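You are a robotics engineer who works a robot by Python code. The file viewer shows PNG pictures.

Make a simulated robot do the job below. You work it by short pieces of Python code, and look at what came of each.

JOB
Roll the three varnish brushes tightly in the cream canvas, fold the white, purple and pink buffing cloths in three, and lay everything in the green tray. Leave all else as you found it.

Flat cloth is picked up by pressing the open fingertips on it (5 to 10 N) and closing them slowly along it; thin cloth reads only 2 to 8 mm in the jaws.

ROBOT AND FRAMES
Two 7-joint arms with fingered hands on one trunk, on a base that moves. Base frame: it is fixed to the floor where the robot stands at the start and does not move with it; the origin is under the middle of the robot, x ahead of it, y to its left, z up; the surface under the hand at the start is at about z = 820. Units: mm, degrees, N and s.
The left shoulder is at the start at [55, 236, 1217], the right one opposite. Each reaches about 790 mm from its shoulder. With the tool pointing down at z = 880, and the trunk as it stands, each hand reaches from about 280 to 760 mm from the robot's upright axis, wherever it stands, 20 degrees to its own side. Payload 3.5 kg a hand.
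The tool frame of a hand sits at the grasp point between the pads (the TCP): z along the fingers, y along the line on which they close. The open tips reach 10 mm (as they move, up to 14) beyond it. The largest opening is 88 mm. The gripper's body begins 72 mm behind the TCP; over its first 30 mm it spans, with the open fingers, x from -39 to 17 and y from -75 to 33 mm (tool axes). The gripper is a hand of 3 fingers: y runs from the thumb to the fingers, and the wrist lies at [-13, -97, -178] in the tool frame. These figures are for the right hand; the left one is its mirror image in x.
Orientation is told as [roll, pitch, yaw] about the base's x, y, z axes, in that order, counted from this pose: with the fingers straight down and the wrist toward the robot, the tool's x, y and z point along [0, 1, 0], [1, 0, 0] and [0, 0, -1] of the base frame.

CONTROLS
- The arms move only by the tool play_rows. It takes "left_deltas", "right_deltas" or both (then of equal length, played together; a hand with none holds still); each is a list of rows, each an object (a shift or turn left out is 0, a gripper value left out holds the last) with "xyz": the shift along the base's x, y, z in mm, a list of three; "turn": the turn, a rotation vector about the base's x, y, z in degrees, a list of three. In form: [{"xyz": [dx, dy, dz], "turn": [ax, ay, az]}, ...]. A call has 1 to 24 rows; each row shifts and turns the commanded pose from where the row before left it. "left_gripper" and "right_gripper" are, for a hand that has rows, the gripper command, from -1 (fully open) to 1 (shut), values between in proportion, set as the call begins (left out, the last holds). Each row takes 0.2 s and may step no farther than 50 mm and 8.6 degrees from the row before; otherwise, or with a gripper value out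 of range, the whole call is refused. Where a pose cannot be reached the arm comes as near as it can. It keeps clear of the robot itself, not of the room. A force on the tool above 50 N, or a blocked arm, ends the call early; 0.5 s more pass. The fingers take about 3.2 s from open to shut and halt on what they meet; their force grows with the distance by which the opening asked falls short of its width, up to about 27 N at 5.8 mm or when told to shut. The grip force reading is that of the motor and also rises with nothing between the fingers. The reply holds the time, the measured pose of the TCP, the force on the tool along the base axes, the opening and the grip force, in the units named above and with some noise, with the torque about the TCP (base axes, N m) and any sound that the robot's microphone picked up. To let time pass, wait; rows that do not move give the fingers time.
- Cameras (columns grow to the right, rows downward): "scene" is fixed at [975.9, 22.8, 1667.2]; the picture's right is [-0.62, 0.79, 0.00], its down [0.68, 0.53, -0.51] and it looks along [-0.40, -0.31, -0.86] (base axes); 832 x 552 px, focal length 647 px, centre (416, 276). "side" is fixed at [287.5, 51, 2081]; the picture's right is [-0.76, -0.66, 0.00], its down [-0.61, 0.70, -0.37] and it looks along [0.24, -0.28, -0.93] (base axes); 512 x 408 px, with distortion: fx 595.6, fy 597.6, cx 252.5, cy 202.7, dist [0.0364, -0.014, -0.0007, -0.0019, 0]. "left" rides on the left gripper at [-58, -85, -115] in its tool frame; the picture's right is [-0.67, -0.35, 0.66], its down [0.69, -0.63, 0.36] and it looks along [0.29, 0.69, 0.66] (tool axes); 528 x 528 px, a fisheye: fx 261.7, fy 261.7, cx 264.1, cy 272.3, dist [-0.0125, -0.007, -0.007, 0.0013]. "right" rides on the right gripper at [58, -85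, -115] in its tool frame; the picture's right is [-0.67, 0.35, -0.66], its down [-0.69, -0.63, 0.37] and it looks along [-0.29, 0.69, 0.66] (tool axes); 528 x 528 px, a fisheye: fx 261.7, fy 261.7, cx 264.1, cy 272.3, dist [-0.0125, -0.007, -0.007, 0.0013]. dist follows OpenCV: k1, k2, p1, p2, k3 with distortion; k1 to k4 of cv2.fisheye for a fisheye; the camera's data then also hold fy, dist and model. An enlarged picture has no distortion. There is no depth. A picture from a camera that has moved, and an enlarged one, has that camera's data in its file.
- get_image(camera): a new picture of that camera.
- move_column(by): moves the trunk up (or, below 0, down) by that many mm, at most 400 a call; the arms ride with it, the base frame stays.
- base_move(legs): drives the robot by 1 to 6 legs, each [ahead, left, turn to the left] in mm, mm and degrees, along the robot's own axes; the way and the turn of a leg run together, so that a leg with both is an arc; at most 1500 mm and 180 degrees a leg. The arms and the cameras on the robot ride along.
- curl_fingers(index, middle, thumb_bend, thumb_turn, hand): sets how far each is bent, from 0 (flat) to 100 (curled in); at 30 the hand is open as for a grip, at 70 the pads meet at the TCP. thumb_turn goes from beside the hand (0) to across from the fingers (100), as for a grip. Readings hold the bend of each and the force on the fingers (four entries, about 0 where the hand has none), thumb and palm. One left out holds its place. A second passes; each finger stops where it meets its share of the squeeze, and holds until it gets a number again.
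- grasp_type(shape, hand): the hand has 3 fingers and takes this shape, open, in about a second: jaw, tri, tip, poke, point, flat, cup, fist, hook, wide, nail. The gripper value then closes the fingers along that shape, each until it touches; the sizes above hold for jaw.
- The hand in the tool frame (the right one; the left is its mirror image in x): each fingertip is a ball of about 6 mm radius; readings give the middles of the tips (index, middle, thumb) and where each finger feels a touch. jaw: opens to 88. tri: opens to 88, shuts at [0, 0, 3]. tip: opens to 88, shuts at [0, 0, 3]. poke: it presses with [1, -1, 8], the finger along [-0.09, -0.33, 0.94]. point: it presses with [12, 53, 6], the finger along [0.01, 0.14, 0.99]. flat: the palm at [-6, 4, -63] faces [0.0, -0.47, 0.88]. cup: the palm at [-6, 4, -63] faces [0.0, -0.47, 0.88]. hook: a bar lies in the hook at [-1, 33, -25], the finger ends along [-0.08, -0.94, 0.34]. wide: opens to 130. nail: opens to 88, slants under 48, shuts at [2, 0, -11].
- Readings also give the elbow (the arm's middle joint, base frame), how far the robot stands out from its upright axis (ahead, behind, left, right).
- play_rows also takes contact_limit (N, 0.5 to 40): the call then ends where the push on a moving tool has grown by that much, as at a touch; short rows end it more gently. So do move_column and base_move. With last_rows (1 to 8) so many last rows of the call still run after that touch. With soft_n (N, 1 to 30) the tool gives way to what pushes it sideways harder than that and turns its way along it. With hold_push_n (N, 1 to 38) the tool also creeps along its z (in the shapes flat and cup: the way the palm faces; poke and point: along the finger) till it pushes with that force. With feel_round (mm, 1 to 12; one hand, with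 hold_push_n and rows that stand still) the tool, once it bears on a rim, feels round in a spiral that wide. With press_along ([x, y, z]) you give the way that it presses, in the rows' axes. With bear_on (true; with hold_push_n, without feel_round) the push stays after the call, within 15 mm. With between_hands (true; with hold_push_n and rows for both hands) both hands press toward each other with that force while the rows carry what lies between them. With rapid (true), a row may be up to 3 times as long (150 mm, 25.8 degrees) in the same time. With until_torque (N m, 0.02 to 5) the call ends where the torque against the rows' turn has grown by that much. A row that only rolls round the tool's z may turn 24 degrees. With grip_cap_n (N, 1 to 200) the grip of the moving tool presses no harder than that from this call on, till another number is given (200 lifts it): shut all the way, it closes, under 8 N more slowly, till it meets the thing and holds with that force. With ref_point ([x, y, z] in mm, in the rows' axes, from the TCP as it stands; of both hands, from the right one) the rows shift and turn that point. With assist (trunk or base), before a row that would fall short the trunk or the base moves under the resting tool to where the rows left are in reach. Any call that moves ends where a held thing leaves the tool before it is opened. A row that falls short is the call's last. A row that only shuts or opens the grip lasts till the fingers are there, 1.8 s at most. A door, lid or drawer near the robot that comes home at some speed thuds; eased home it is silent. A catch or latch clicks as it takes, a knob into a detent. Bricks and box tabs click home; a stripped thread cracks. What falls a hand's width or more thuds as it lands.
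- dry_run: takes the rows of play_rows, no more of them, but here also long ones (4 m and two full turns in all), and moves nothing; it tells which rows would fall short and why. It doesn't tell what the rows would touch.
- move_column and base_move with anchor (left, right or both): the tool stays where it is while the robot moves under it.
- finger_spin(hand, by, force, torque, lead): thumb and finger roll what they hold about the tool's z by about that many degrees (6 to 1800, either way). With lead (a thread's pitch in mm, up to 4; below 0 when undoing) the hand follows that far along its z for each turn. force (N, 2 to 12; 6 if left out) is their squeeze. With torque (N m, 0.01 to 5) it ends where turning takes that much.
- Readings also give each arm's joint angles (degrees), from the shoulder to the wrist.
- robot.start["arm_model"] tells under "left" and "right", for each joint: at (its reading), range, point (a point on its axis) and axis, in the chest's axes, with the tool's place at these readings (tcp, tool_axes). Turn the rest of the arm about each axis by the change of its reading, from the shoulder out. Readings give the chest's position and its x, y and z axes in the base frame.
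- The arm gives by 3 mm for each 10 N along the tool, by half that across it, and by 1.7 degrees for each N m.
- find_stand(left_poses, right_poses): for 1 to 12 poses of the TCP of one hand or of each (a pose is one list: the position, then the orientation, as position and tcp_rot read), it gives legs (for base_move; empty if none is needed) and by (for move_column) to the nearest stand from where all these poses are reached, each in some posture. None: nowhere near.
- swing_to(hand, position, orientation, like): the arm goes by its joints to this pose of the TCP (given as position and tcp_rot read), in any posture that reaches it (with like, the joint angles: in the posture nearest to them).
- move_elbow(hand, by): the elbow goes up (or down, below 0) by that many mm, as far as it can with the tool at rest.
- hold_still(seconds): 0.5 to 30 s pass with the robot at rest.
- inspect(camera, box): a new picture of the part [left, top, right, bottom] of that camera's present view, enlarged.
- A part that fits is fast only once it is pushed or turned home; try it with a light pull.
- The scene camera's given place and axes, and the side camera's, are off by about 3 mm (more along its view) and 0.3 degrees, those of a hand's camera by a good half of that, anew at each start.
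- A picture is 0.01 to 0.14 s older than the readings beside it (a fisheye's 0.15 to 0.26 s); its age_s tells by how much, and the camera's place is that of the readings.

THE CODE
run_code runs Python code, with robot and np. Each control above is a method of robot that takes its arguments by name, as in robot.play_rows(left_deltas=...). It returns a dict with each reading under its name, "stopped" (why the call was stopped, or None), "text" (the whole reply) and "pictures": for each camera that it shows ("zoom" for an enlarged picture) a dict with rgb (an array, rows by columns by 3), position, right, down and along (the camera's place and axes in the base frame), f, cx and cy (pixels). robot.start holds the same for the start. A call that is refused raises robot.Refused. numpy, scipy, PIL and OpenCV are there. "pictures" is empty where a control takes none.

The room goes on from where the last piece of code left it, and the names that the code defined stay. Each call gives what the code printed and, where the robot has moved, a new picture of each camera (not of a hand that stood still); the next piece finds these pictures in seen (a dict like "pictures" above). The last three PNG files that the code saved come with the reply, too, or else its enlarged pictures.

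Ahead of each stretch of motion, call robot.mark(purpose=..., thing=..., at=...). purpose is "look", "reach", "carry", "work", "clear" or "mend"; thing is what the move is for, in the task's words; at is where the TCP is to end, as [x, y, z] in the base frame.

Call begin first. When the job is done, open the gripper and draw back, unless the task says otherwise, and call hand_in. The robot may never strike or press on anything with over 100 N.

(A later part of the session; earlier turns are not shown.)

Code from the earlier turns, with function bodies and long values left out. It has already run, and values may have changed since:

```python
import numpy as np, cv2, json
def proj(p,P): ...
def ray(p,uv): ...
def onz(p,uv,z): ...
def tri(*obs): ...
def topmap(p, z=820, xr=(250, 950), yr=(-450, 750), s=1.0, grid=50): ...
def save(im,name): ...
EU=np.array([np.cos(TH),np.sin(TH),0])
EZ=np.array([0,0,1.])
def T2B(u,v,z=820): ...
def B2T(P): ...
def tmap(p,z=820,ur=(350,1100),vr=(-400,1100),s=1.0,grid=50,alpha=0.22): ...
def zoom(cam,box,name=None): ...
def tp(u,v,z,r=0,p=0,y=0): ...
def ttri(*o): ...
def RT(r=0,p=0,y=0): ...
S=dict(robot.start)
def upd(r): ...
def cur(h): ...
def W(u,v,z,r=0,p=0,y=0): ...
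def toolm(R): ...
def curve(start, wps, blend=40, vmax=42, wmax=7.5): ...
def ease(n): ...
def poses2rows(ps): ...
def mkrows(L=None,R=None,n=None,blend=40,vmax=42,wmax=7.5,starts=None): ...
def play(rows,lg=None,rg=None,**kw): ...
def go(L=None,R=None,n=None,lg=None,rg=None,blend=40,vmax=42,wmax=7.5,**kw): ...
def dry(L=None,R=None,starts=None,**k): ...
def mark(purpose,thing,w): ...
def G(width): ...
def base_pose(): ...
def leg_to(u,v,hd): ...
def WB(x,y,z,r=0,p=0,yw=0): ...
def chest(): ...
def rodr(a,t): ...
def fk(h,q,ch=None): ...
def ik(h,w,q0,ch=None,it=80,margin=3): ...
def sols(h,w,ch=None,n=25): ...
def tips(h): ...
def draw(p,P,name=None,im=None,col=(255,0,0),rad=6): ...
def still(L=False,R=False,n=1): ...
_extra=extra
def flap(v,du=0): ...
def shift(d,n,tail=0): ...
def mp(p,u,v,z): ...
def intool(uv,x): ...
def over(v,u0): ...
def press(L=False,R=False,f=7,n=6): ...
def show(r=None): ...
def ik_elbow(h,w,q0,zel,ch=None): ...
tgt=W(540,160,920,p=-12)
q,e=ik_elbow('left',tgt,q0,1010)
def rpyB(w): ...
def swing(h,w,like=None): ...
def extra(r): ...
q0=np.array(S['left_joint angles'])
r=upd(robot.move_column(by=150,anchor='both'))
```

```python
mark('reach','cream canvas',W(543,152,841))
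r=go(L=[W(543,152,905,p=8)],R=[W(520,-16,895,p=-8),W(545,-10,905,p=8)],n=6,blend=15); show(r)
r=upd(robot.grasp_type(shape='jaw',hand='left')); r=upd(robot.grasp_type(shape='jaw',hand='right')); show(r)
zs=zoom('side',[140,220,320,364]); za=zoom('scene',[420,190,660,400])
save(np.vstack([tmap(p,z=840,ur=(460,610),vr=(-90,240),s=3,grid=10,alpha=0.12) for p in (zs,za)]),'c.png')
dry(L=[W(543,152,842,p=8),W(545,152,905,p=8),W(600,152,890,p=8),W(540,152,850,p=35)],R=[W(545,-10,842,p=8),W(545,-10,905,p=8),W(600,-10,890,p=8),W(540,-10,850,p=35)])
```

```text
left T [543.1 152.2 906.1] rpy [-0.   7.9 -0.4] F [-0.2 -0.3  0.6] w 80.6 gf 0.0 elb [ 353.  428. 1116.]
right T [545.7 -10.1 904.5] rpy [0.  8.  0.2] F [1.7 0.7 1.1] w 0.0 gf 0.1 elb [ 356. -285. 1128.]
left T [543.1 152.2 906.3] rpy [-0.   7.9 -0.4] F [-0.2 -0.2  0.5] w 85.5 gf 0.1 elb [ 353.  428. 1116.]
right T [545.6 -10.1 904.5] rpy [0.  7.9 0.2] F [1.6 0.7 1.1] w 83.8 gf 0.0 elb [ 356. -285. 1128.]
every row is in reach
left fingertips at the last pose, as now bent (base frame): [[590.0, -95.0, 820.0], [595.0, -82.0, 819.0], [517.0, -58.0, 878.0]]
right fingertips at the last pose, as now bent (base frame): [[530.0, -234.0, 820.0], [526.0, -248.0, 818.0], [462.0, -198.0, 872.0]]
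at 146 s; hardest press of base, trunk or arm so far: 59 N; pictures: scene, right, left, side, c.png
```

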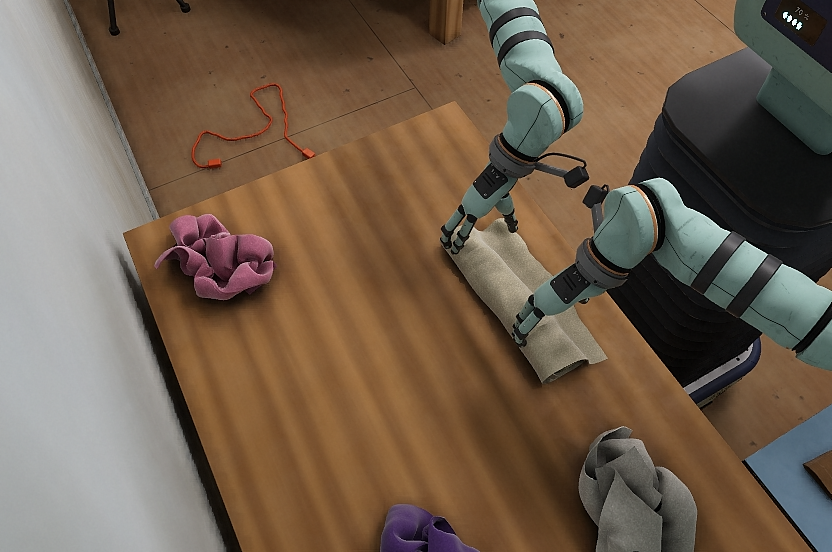

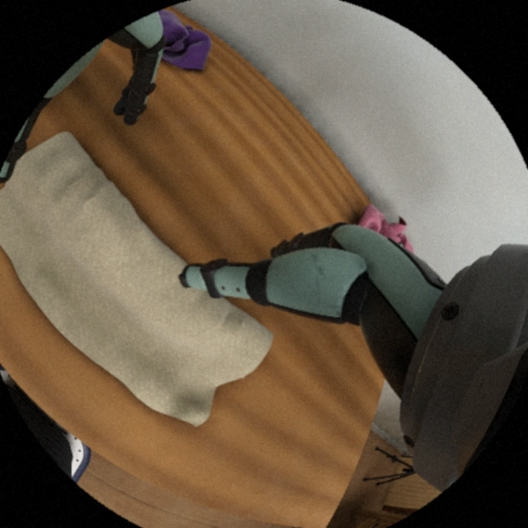

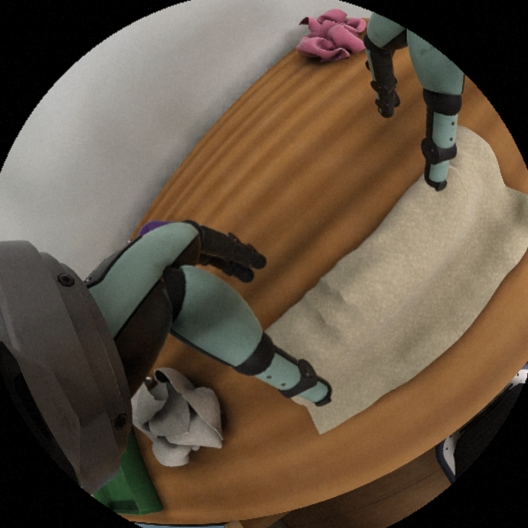

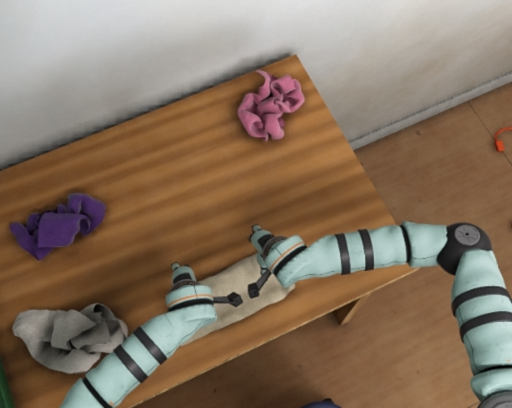

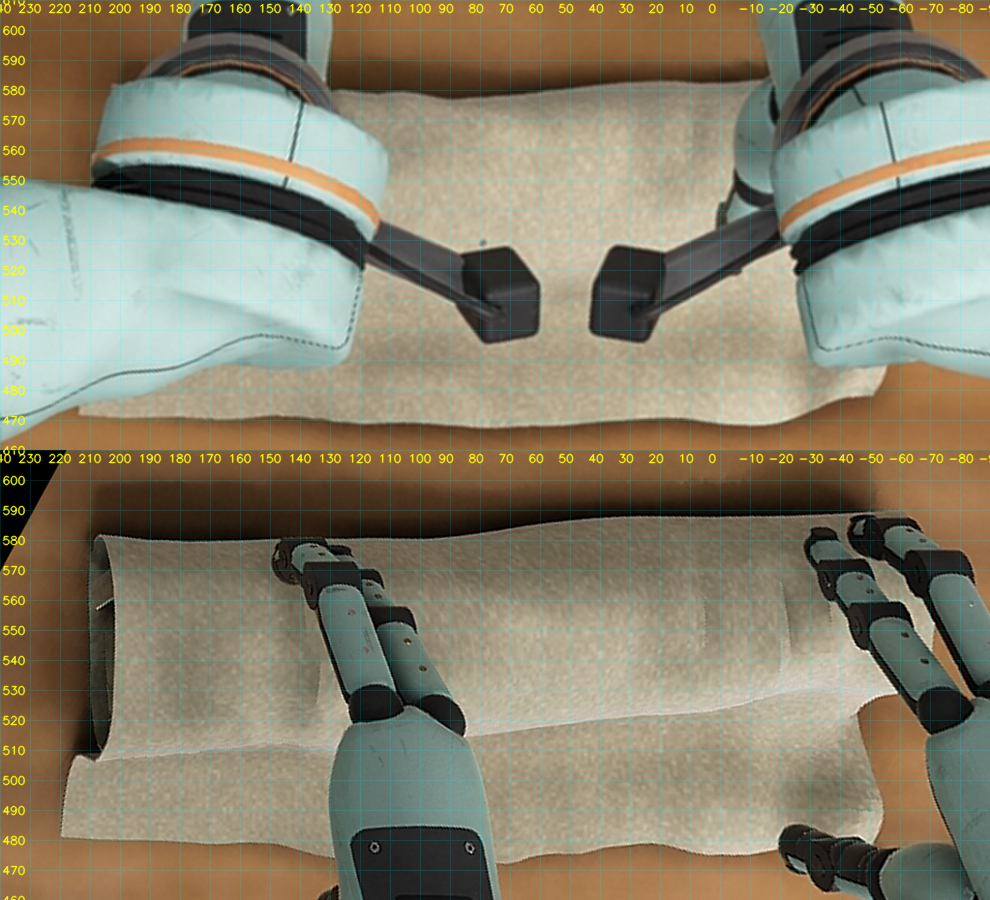

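```python
mark('work','cream canvas',W(518,152,830))
r=go(L=[W(543,152,870,p=1),W(543,152,830,p=-1.5)],R=[W(551,-10,870,p=1),W(551,-10,829.3,p=-1.5)],lg=G(80),rg=G(80),n=7); show(r)
r=press(True,True,f=4,n=4); show(r)
r=play({'left_deltas':shift(-25*EU,7,1),'right_deltas':shift(-25*EU,7,1)},lg=-1,rg=-1,hold_push_n=4); show(r)
for h in('left','right'): print(np.array([B2T(t) for t in tips(h)]).round(1).tolist())
zs=zoom('side',[140,220,320,364]); za=zoom('scene',[420,190,660,400],'b.png')
save(np.vstack([tmap(p,z=840,ur=(440,600),vr=(-90,240),s=3,grid=10,alpha=0.12) for p in (zs,za)]),'c.png')
```

```text
left T [543.2 151.8 830.4] rpy [-0.1 -1.2  0.2] F [ 1.2 -0.5  2.5] w 79.8 gf 0.1 elb [ 331.  424. 1065.]
right T [550.2 -10.  829.3] rpy [ 0.1 -1.2  0.1] F [1.9 1.1 3.2] w 80.4 gf 0.1 elb [ 338. -280. 1079.]
left T [543.2 151.8 830. ] rpy [-0.1 -1.1  0.1] F [ 1.3 -1.   2.9] w 79.8 gf 0.1 elb [ 331.  424. 1065.]
right T [550.4  -9.7 829.1] rpy [ 0.1 -1.1  0.1] F [1.9 0.7 3. ] w 80.6 gf 0.2 elb [ 338. -278. 1079.]
left T [517.7 151.3 829.1] rpy [-0.1 -1.2  0.1] F [0.1 1.  5.8] w 79.2 gf 0.0 elb [ 322.  431. 1057.]
right T [524.8 -10.6 828. ] rpy [ 0.1 -0.8  0.1] F [5.3 0.8 6.3] w 86.7 gf 0.1 elb [ 330. -287. 1073.]
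[[567.3, 146.5, 828.4], [567.2, 160.5, 827.0], [469.5, 151.4, 827.2]]
[[573.9, -5.8, 826.0], [574.5, -19.3, 825.6], [474.1, -10.6, 826.6]]
at 151 s; hardest press of base, trunk or arm so far: 59 N; pictures: scene, right, left, side, b.png, c.png
```

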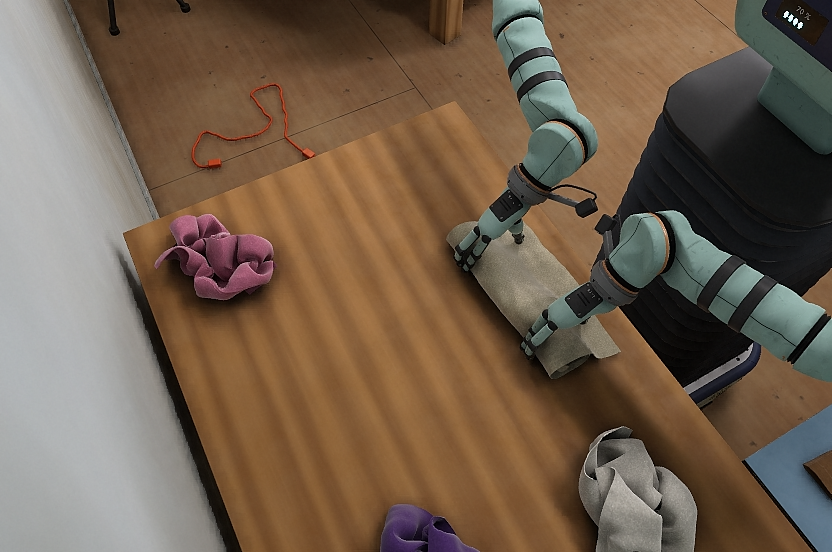

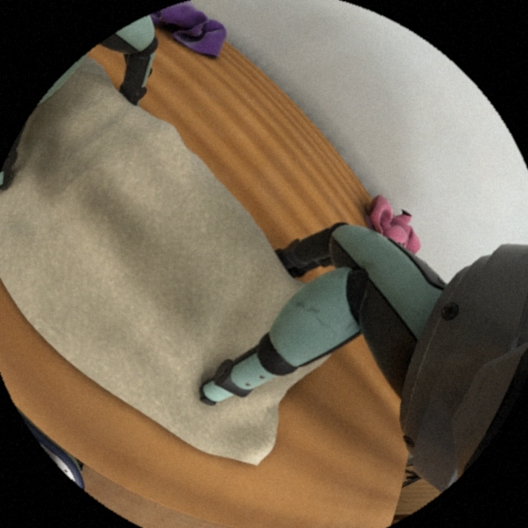

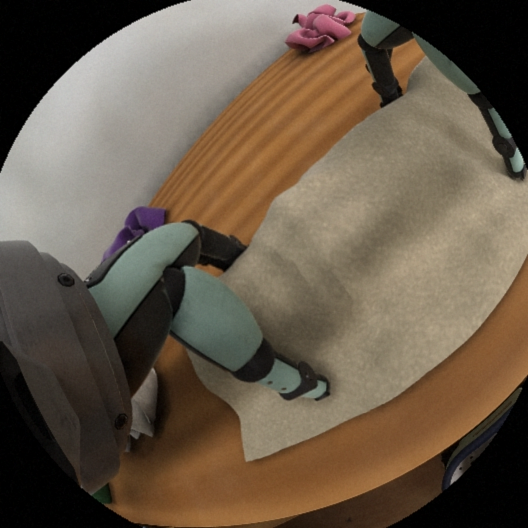

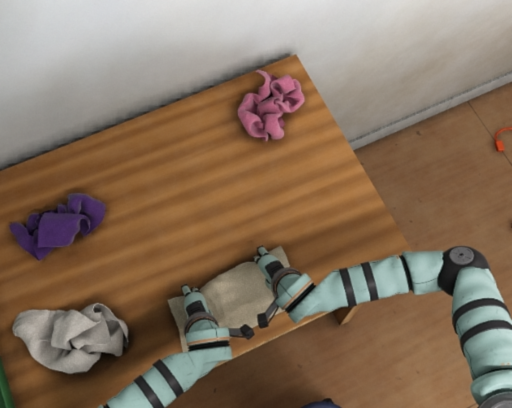

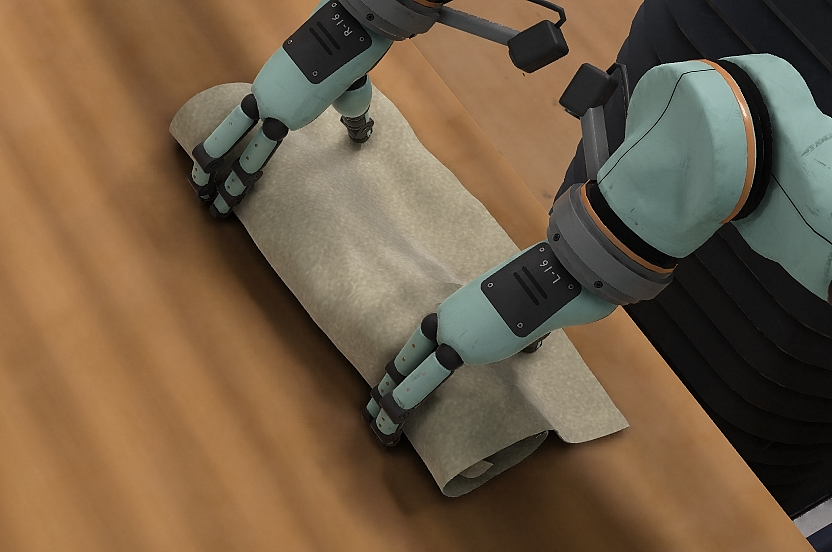

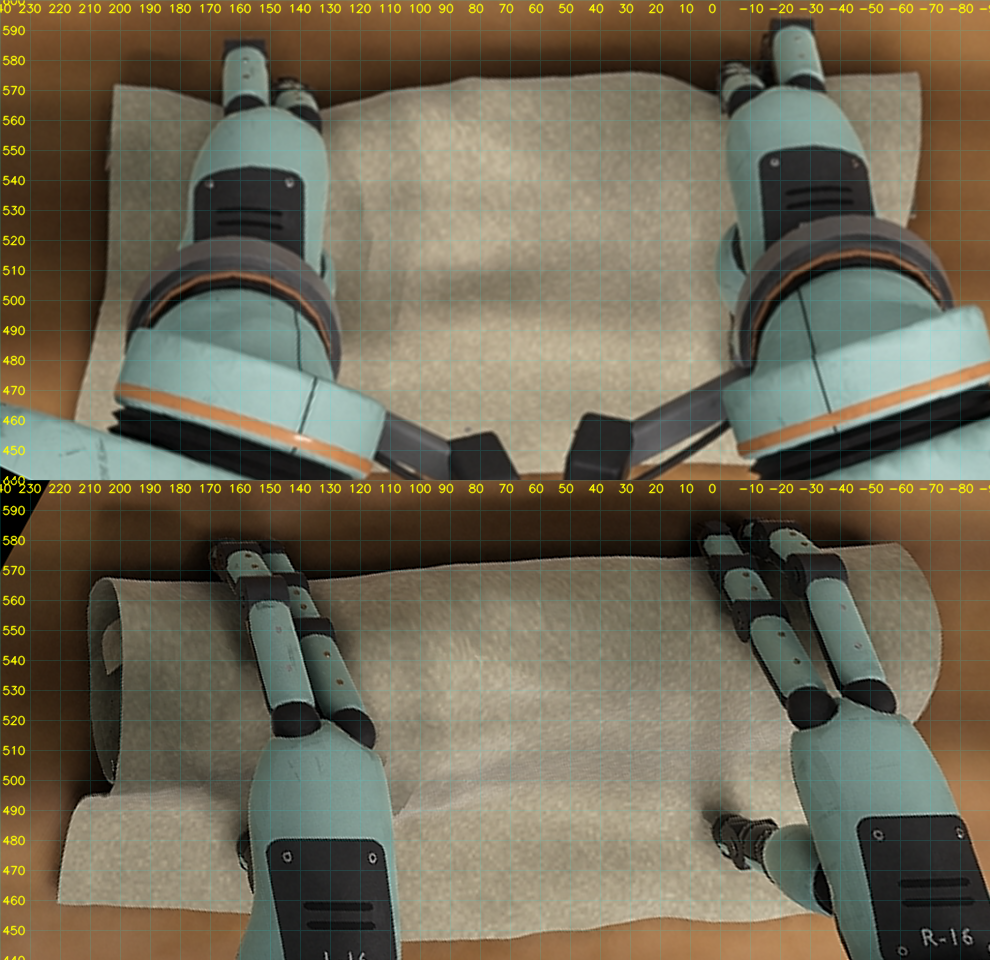

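```python
mark('mend','cream canvas',W(472,165,830))
r=go(L=[W(522,152,850),W(518,155,885),W(473,165,885)],R=[W(529,-10,850),W(524,-12,885),W(471,-15,885)],n=7,blend=12)
r=go(L=[W(472,165,850)],R=[W(470,-15,850)],lg=G(31),rg=G(31),n=11); show(r)
zs=zoom('side',[140,220,320,364]); za=zoom('scene',[420,190,660,400],'b.png')
save(tmap(za,z=824,ur=(420,600),vr=(-90,240),s=3,grid=10,alpha=0.12),'c.png')
```

```text
left T [472.  165.5 850.2] rpy [-0.   0.1  0.1] F [0.3 0.5 2. ] w 31.7 gf 0.0 elb [ 309.  456. 1060.]
right T [469.8 -15.2 849.8] rpy [ 0.   0.2 -0.2] F [ 2.5  0.8 -0.7] w 31.1 gf 0.0 elb [ 319. -307. 1073.]
at 156 s; hardest press of base, trunk or arm so far: 59 N; pictures: scene, right, left, side, b.png, c.png
```

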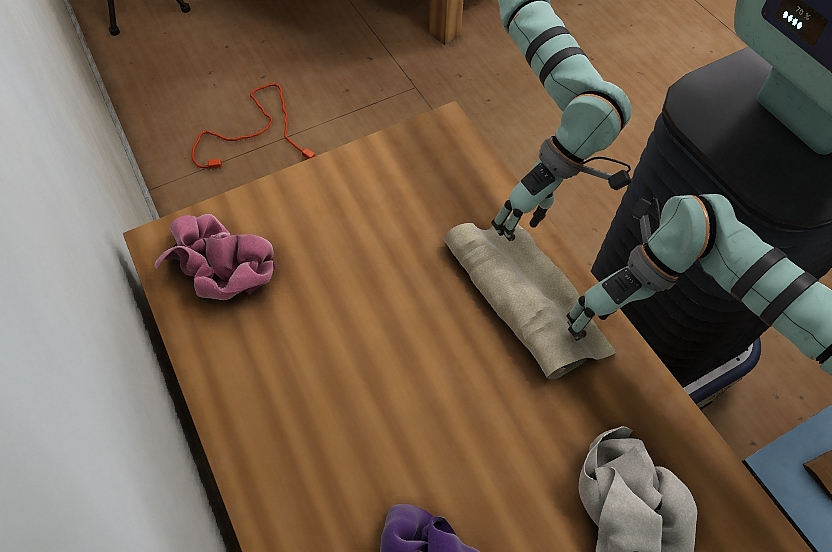

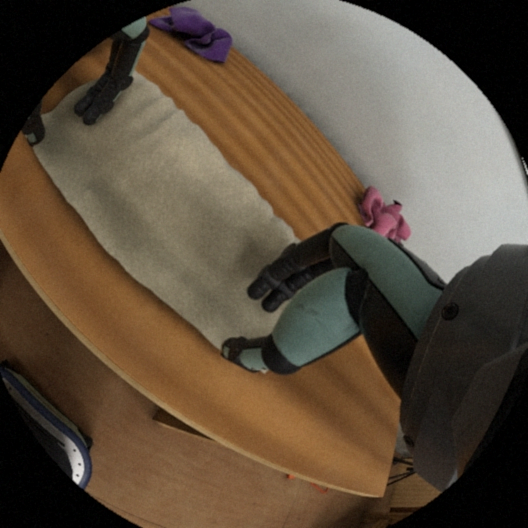

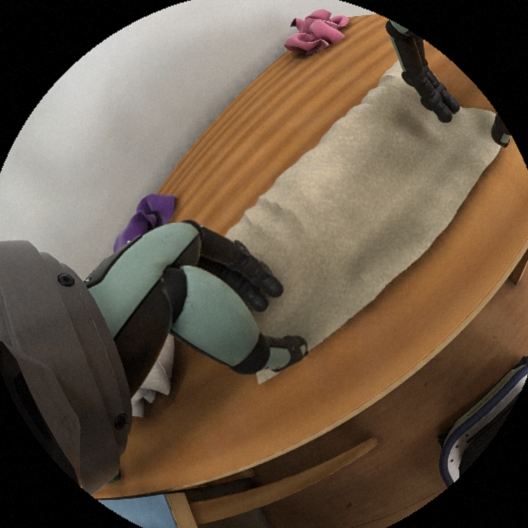

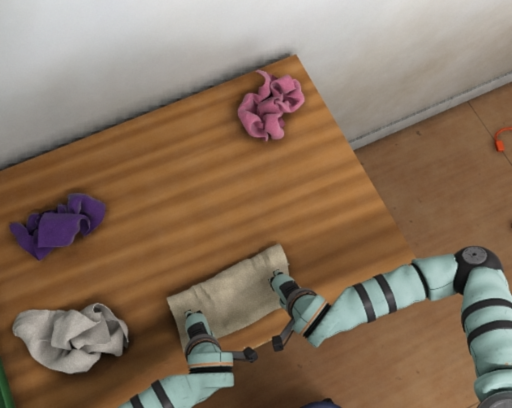

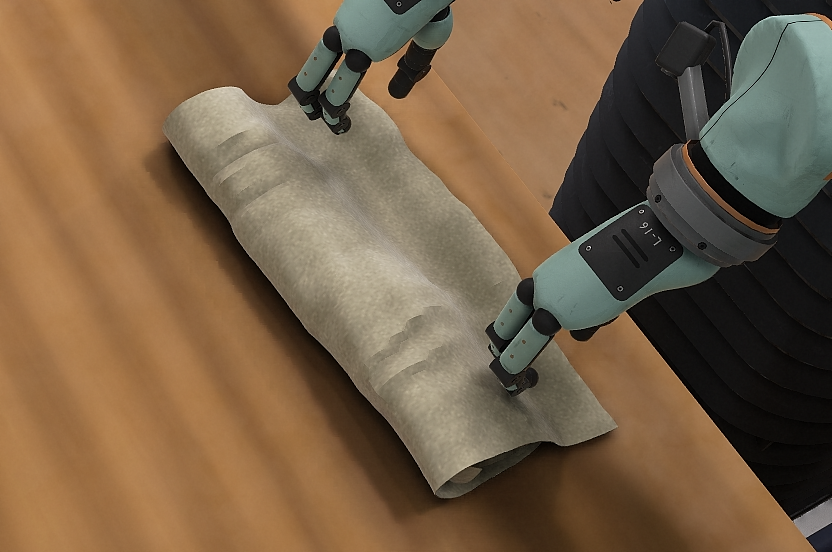

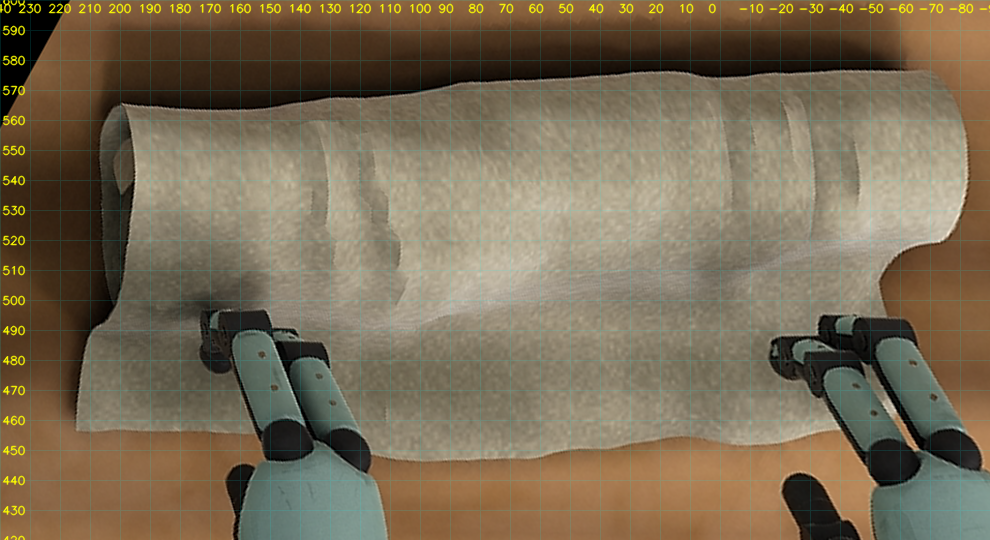

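```python
def pinch(L=None,R=None,f=7,dl=(0,0,0),dr=(0,0,0),cap=12,n=8):
    r=go(L=L,R=R,n=3,grip_cap_n=cap)
    r=press(L is not None,R is not None,f=f,n=5); show(r)
    a={}
    if L is not None: a['left_deltas']=shift(dl,5,n-5)
    if R is not None: a['right_deltas']=shift(dr,5,n-5)
    r=play(a,lg=1 if L is not None else None,rg=1 if R is not None else None,hold_push_n=f); show(r); print(S['left_fingertips'],S['right_fingertips'])
    return r
r=pinch(L=[W(478,165,830.2)],R=[W(477.5,-15,829)],dl=4*EU,dr=4*EU)
r=go(L=[W(484,165,850),W(500,165,880,p=4)],R=[W(484,-15,850),W(500,-15,880,p=4)],n=4,blend=8); show(r)
za=zoom('scene',[420,190,660,400],'b.png')
```

```text
left T [477.7 165.1 830.9] rpy [-0.  -0.3  0.1] F [-1.3  1.2  7.7] w 31.3 gf 0.0 elb [ 307.  452. 1052.]
right T [477.8 -14.6 829.1] rpy [ 0.1 -0.2 -0.2] F [2.9 0.1 7.5] w 30.0 gf 0.0 elb [ 317. -302. 1064.]
left T [480.8 164.9 831.7] rpy [-0.1  0.2 -0. ] F [-1.  -1.2  5.4] w 0.0 gf 12.2 elb [ 308.  451. 1054.]
right T [479.9 -13.7 829.4] rpy [ 0.1  0.1 -0.2] F [-0.6  1.9  7.6] w 0.0 gf 11.7 elb [ 318. -301. 1065.]
[[-6.0, 1.8, 4.7], [9.0, -2.0, 3.3], [-0.3, -6.0, 2.6]] [[1.7, 1.0, 2.3], [-8.8, 1.2, 3.9], [0.5, -10.1, 3.2]]
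left T [501.1 165.2 877.2] rpy [ 0.3  3.8 -0.1] F [ 1.2 -2.5 -0.3] w 0.0 gf 12.4 elb [ 326.  450. 1081.]
right T [501.6 -15.4 877.3] rpy [-0.3  3.8  0.3] F [2.6 3.2 1. ] w 0.0 gf 12.3 elb [ 334. -302. 1096.]
at 164 s; hardest press of base, trunk or arm so far: 59 N; pictures: scene, right, left, side, b.png
```

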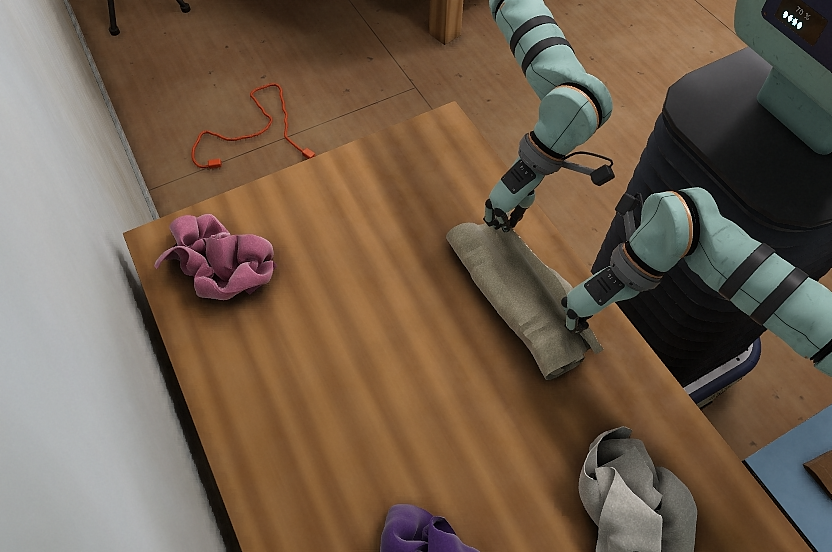

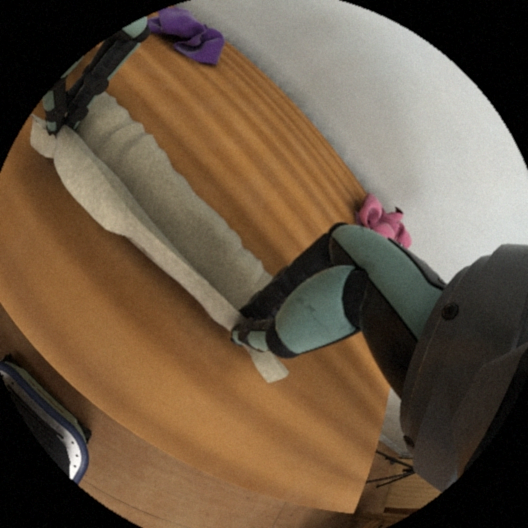

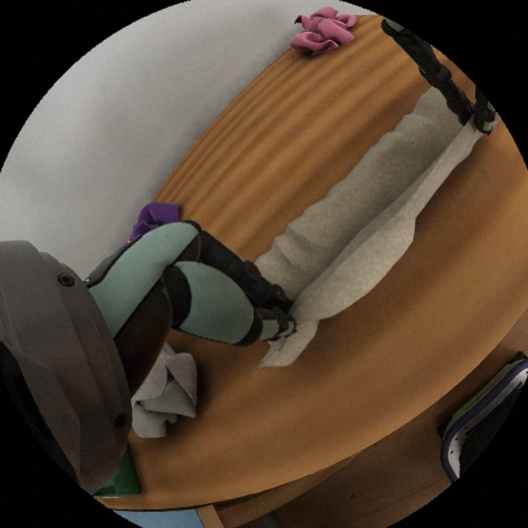

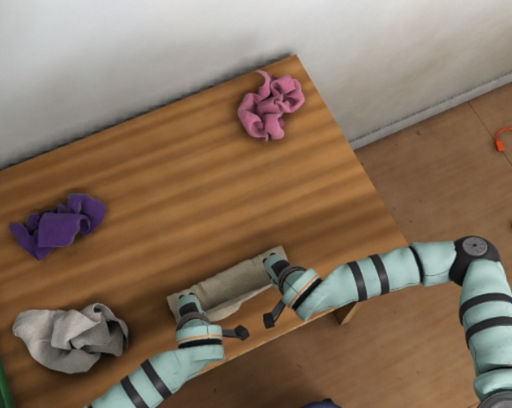

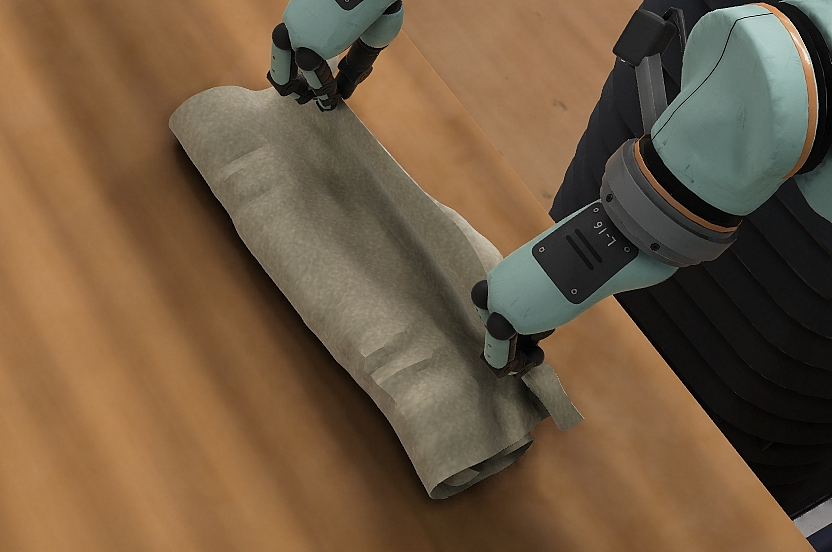

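```python
mark('mend','cream canvas',W(676,165,836))
r=go(L=[W(545,165,925,p=8),W(615,165,905,p=10),W(664,165,852,p=10),W(674,165,837,p=10)],R=[W(552,-15,925,p=8),W(624,-15,905,p=10),W(675,-15,852,p=10),W(685,-15,837,p=10)],n=13,blend=25); show(r)
za=zoom('scene',[380,200,660,440],'b.png')
zs=zoom('side',[120,180,320,340]); save(tmap(zs,z=830,ur=(470,750),vr=(-90,240),s=2.4,grid=10,alpha=0.1),'c.png')
```

```text
left T [674.5 165.1 837.1] rpy [-0.2 10.  -0.2] F [ 1.1 -1.2 -0.9] w 0.0 gf 12.2 elb [ 369.  330. 1093.]
right T [685.5 -15.2 835.9] rpy [-0.1 10.2 -0.3] F [1.9 2.  0.6] w 0.0 gf 12.3 elb [ 374. -161. 1103.]
at 167 s; hardest press of base, trunk or arm so far: 59 N; pictures: scene, right, left, side, b.png, c.png
```

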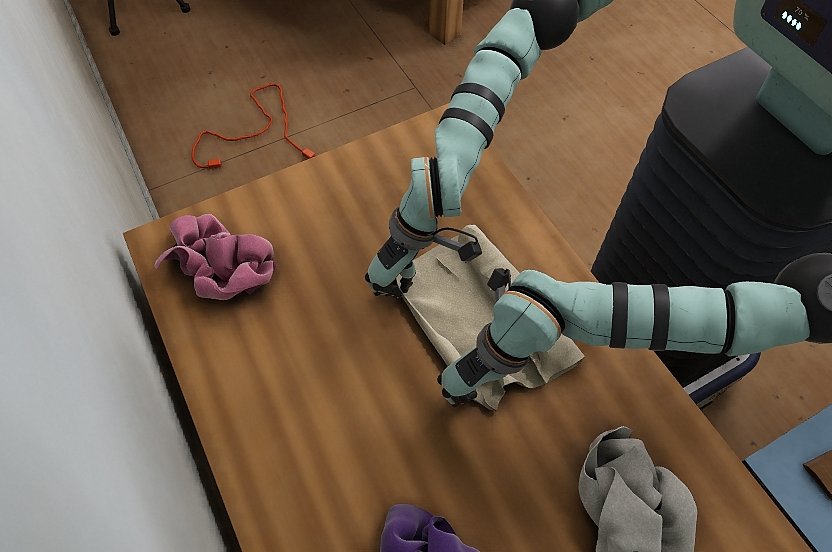

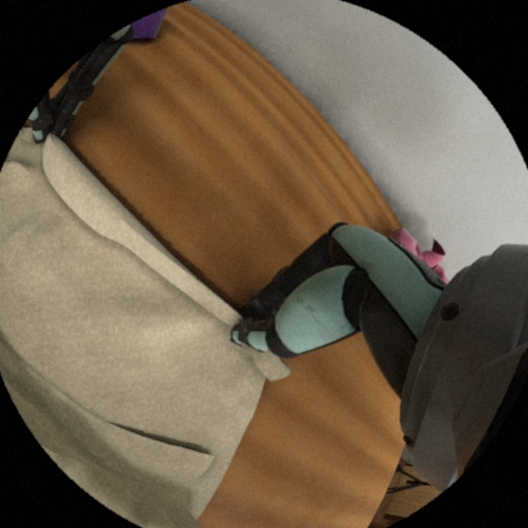

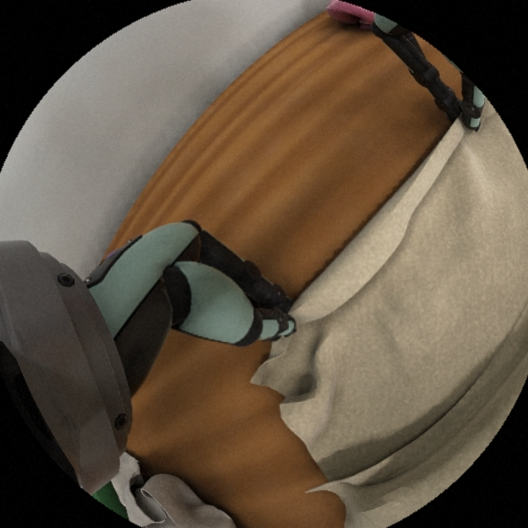

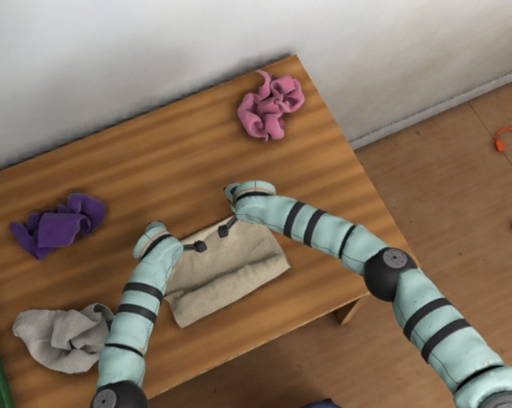

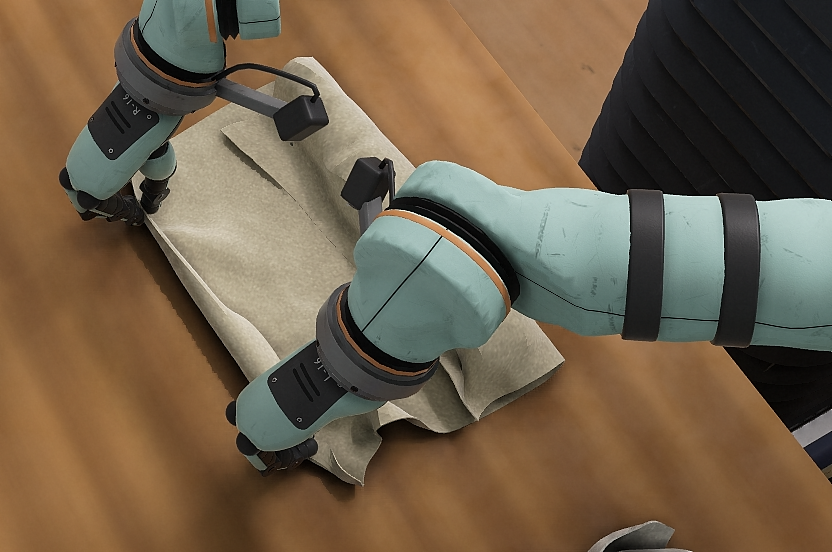

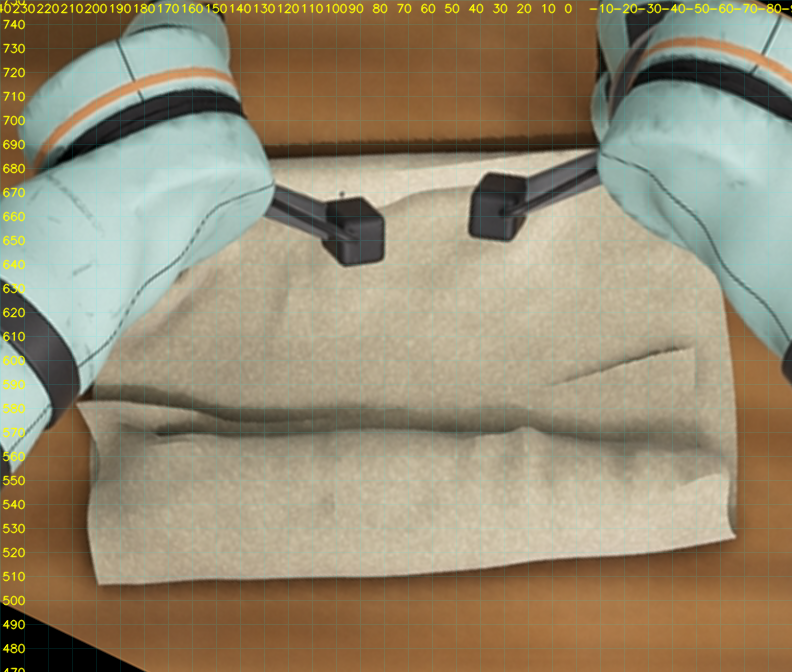

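```python
r=play({'left_deltas':shift(3*EU+2*EZ,2,2),'right_deltas':shift(3*EU+2*EZ,2,2)},lg=G(20),rg=G(20))
mark('mend','cream canvas',W(536,152,839))
r=go(L=[W(684,165,850,p=8),W(675,165,895,p=8),W(537,152,895,p=12)],R=[W(694,-15,850,p=8),W(685,-15,895,p=8),W(544,-10,895,p=12)],lg=G(82),rg=G(82),n=12,blend=20); show(r)
r=go(L=[W(537,152,844,p=12)],R=[W(544,-10,843.5,p=12)],n=4); show(r)
r=play({'left_deltas':shift(-5*EZ,8,4),'right_deltas':shift(-5*EZ,8,4)},lg=1,rg=1,grip_cap_n=12); show(r)
def ptips():
    for h in('left','right'): print(h,np.array([B2T(t) for t in tips(h)]).round(1).tolist())
ptips()
za=zoom('scene',[380,200,660,440],'b.png')
```

```text
left T [536.7 151.4 895.2] rpy [ 0.2 12.1 -0. ] F [ 1.9 -0.1  1.2] w 80.8 gf 0.1 elb [ 350.  422. 1100.]
right T [543.7 -10.5 895.3] rpy [ 0.  11.8  0. ] F [ 1.   1.4 -0.4] w 80.8 gf 0.1 elb [ 354. -280. 1116.]
left T [537.4 152.1 844.4] rpy [ 0.2 12.1 -0. ] F [ 0.7 -1.   0.4] w 80.8 gf 0.0 elb [ 340.  415. 1074.]
right T [543.9  -9.5 843.6] rpy [ 0.2 12.3  0.6] F [ 0.8 -0.1 -1.5] w 80.8 gf 0.0 elb [ 346. -271. 1087.]
left T [536.8 152.  841.4] rpy [ 0.1 12.   0.1] F [-0.3  0.6  5.6] w 44.3 gf 11.7 elb [ 340.  414. 1072.]
right T [546.1 -10.9 844.8] rpy [ 0.2 12.   0.1] F [ 4.4 -5.5 16.1] w 0.0 gf 12.0 elb [ 347. -270. 1087.]
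left [[568.4, 147.3, 828.9], [557.6, 160.7, 832.9], [515.4, 152.9, 843.7]]
right [[548.2, -2.6, 841.1], [543.4, -18.5, 842.9], [523.6, -11.3, 846.3]]
at 180 s; hardest press of base, trunk or arm so far: 59 N; pictures: scene, right, left, side, b.png
```

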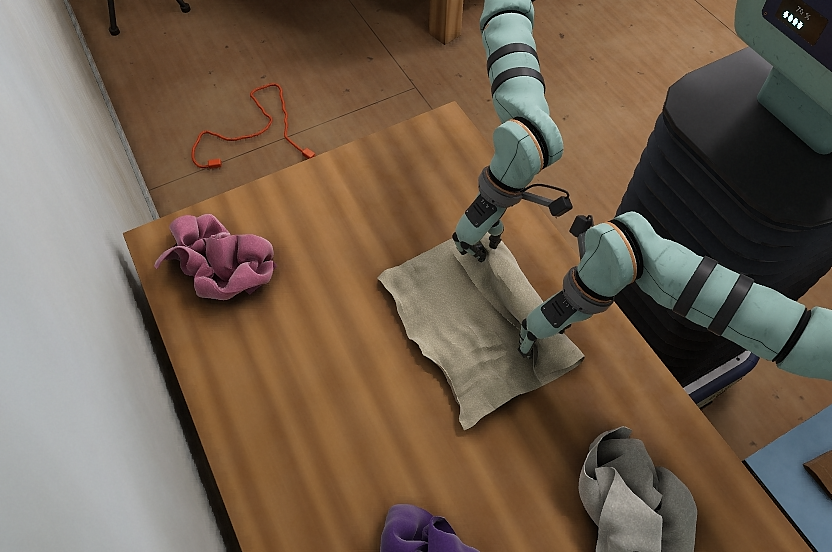

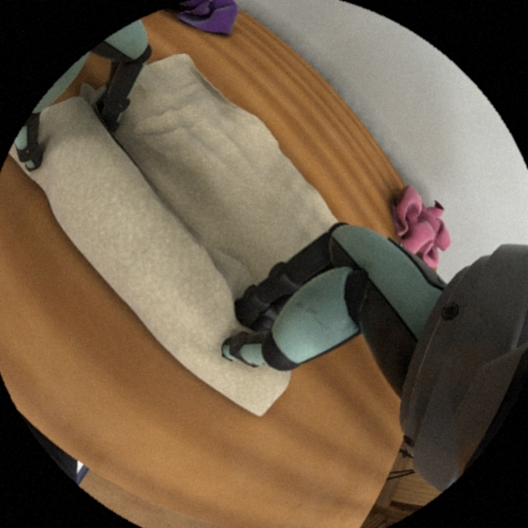

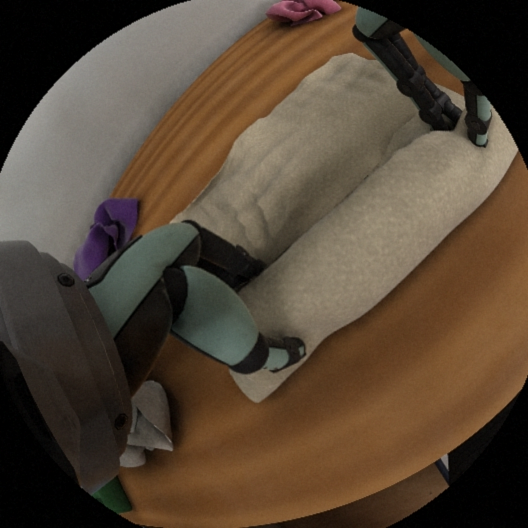

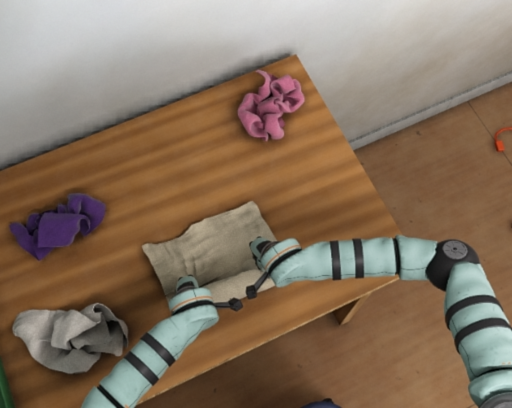

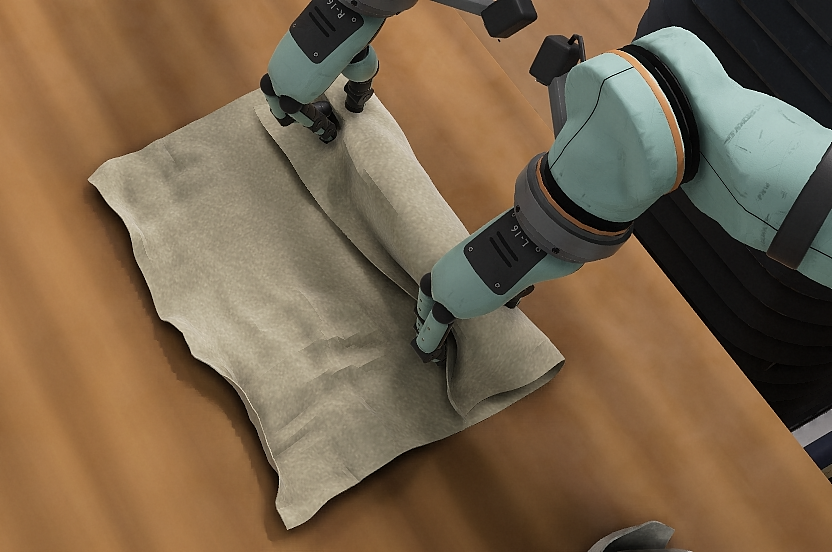

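```python
r=go(L=[W(539,152,860,p=8),W(535,152,885,p=0)],R=[W(545,-10,862,p=8),W(538,-10,885,p=0)],lg=G(70),rg=G(70),n=9,blend=6); show(r)
za=zoom('scene',[420,200,660,410],'b.png'); zs=zoom('side',[140,220,320,364])
save(np.vstack([tmap(p,z=835,ur=(470,620),vr=(-90,240),s=3,grid=10,alpha=0.12) for p in (zs,za)]),'c.png')
zb=zoom('scene',[520,335,600,400],'a.png')
```

```text
left T [535.8 152.1 883.1] rpy [-0.1  0.2  0.1] F [-0.6 -0.1  0.3] w 71.0 gf 0.1 elb [ 335.  434. 1081.]
right T [536.2  -8.5 878.6] rpy [0.1 0.1 0.1] F [ 1.1  2.  -1.9] w 69.3 gf 0.0 elb [ 339. -290. 1093.]
at 183 s; hardest press of base, trunk or arm so far: 59 N; pictures: scene, right, left, side, b.png, c.png, a.png
```

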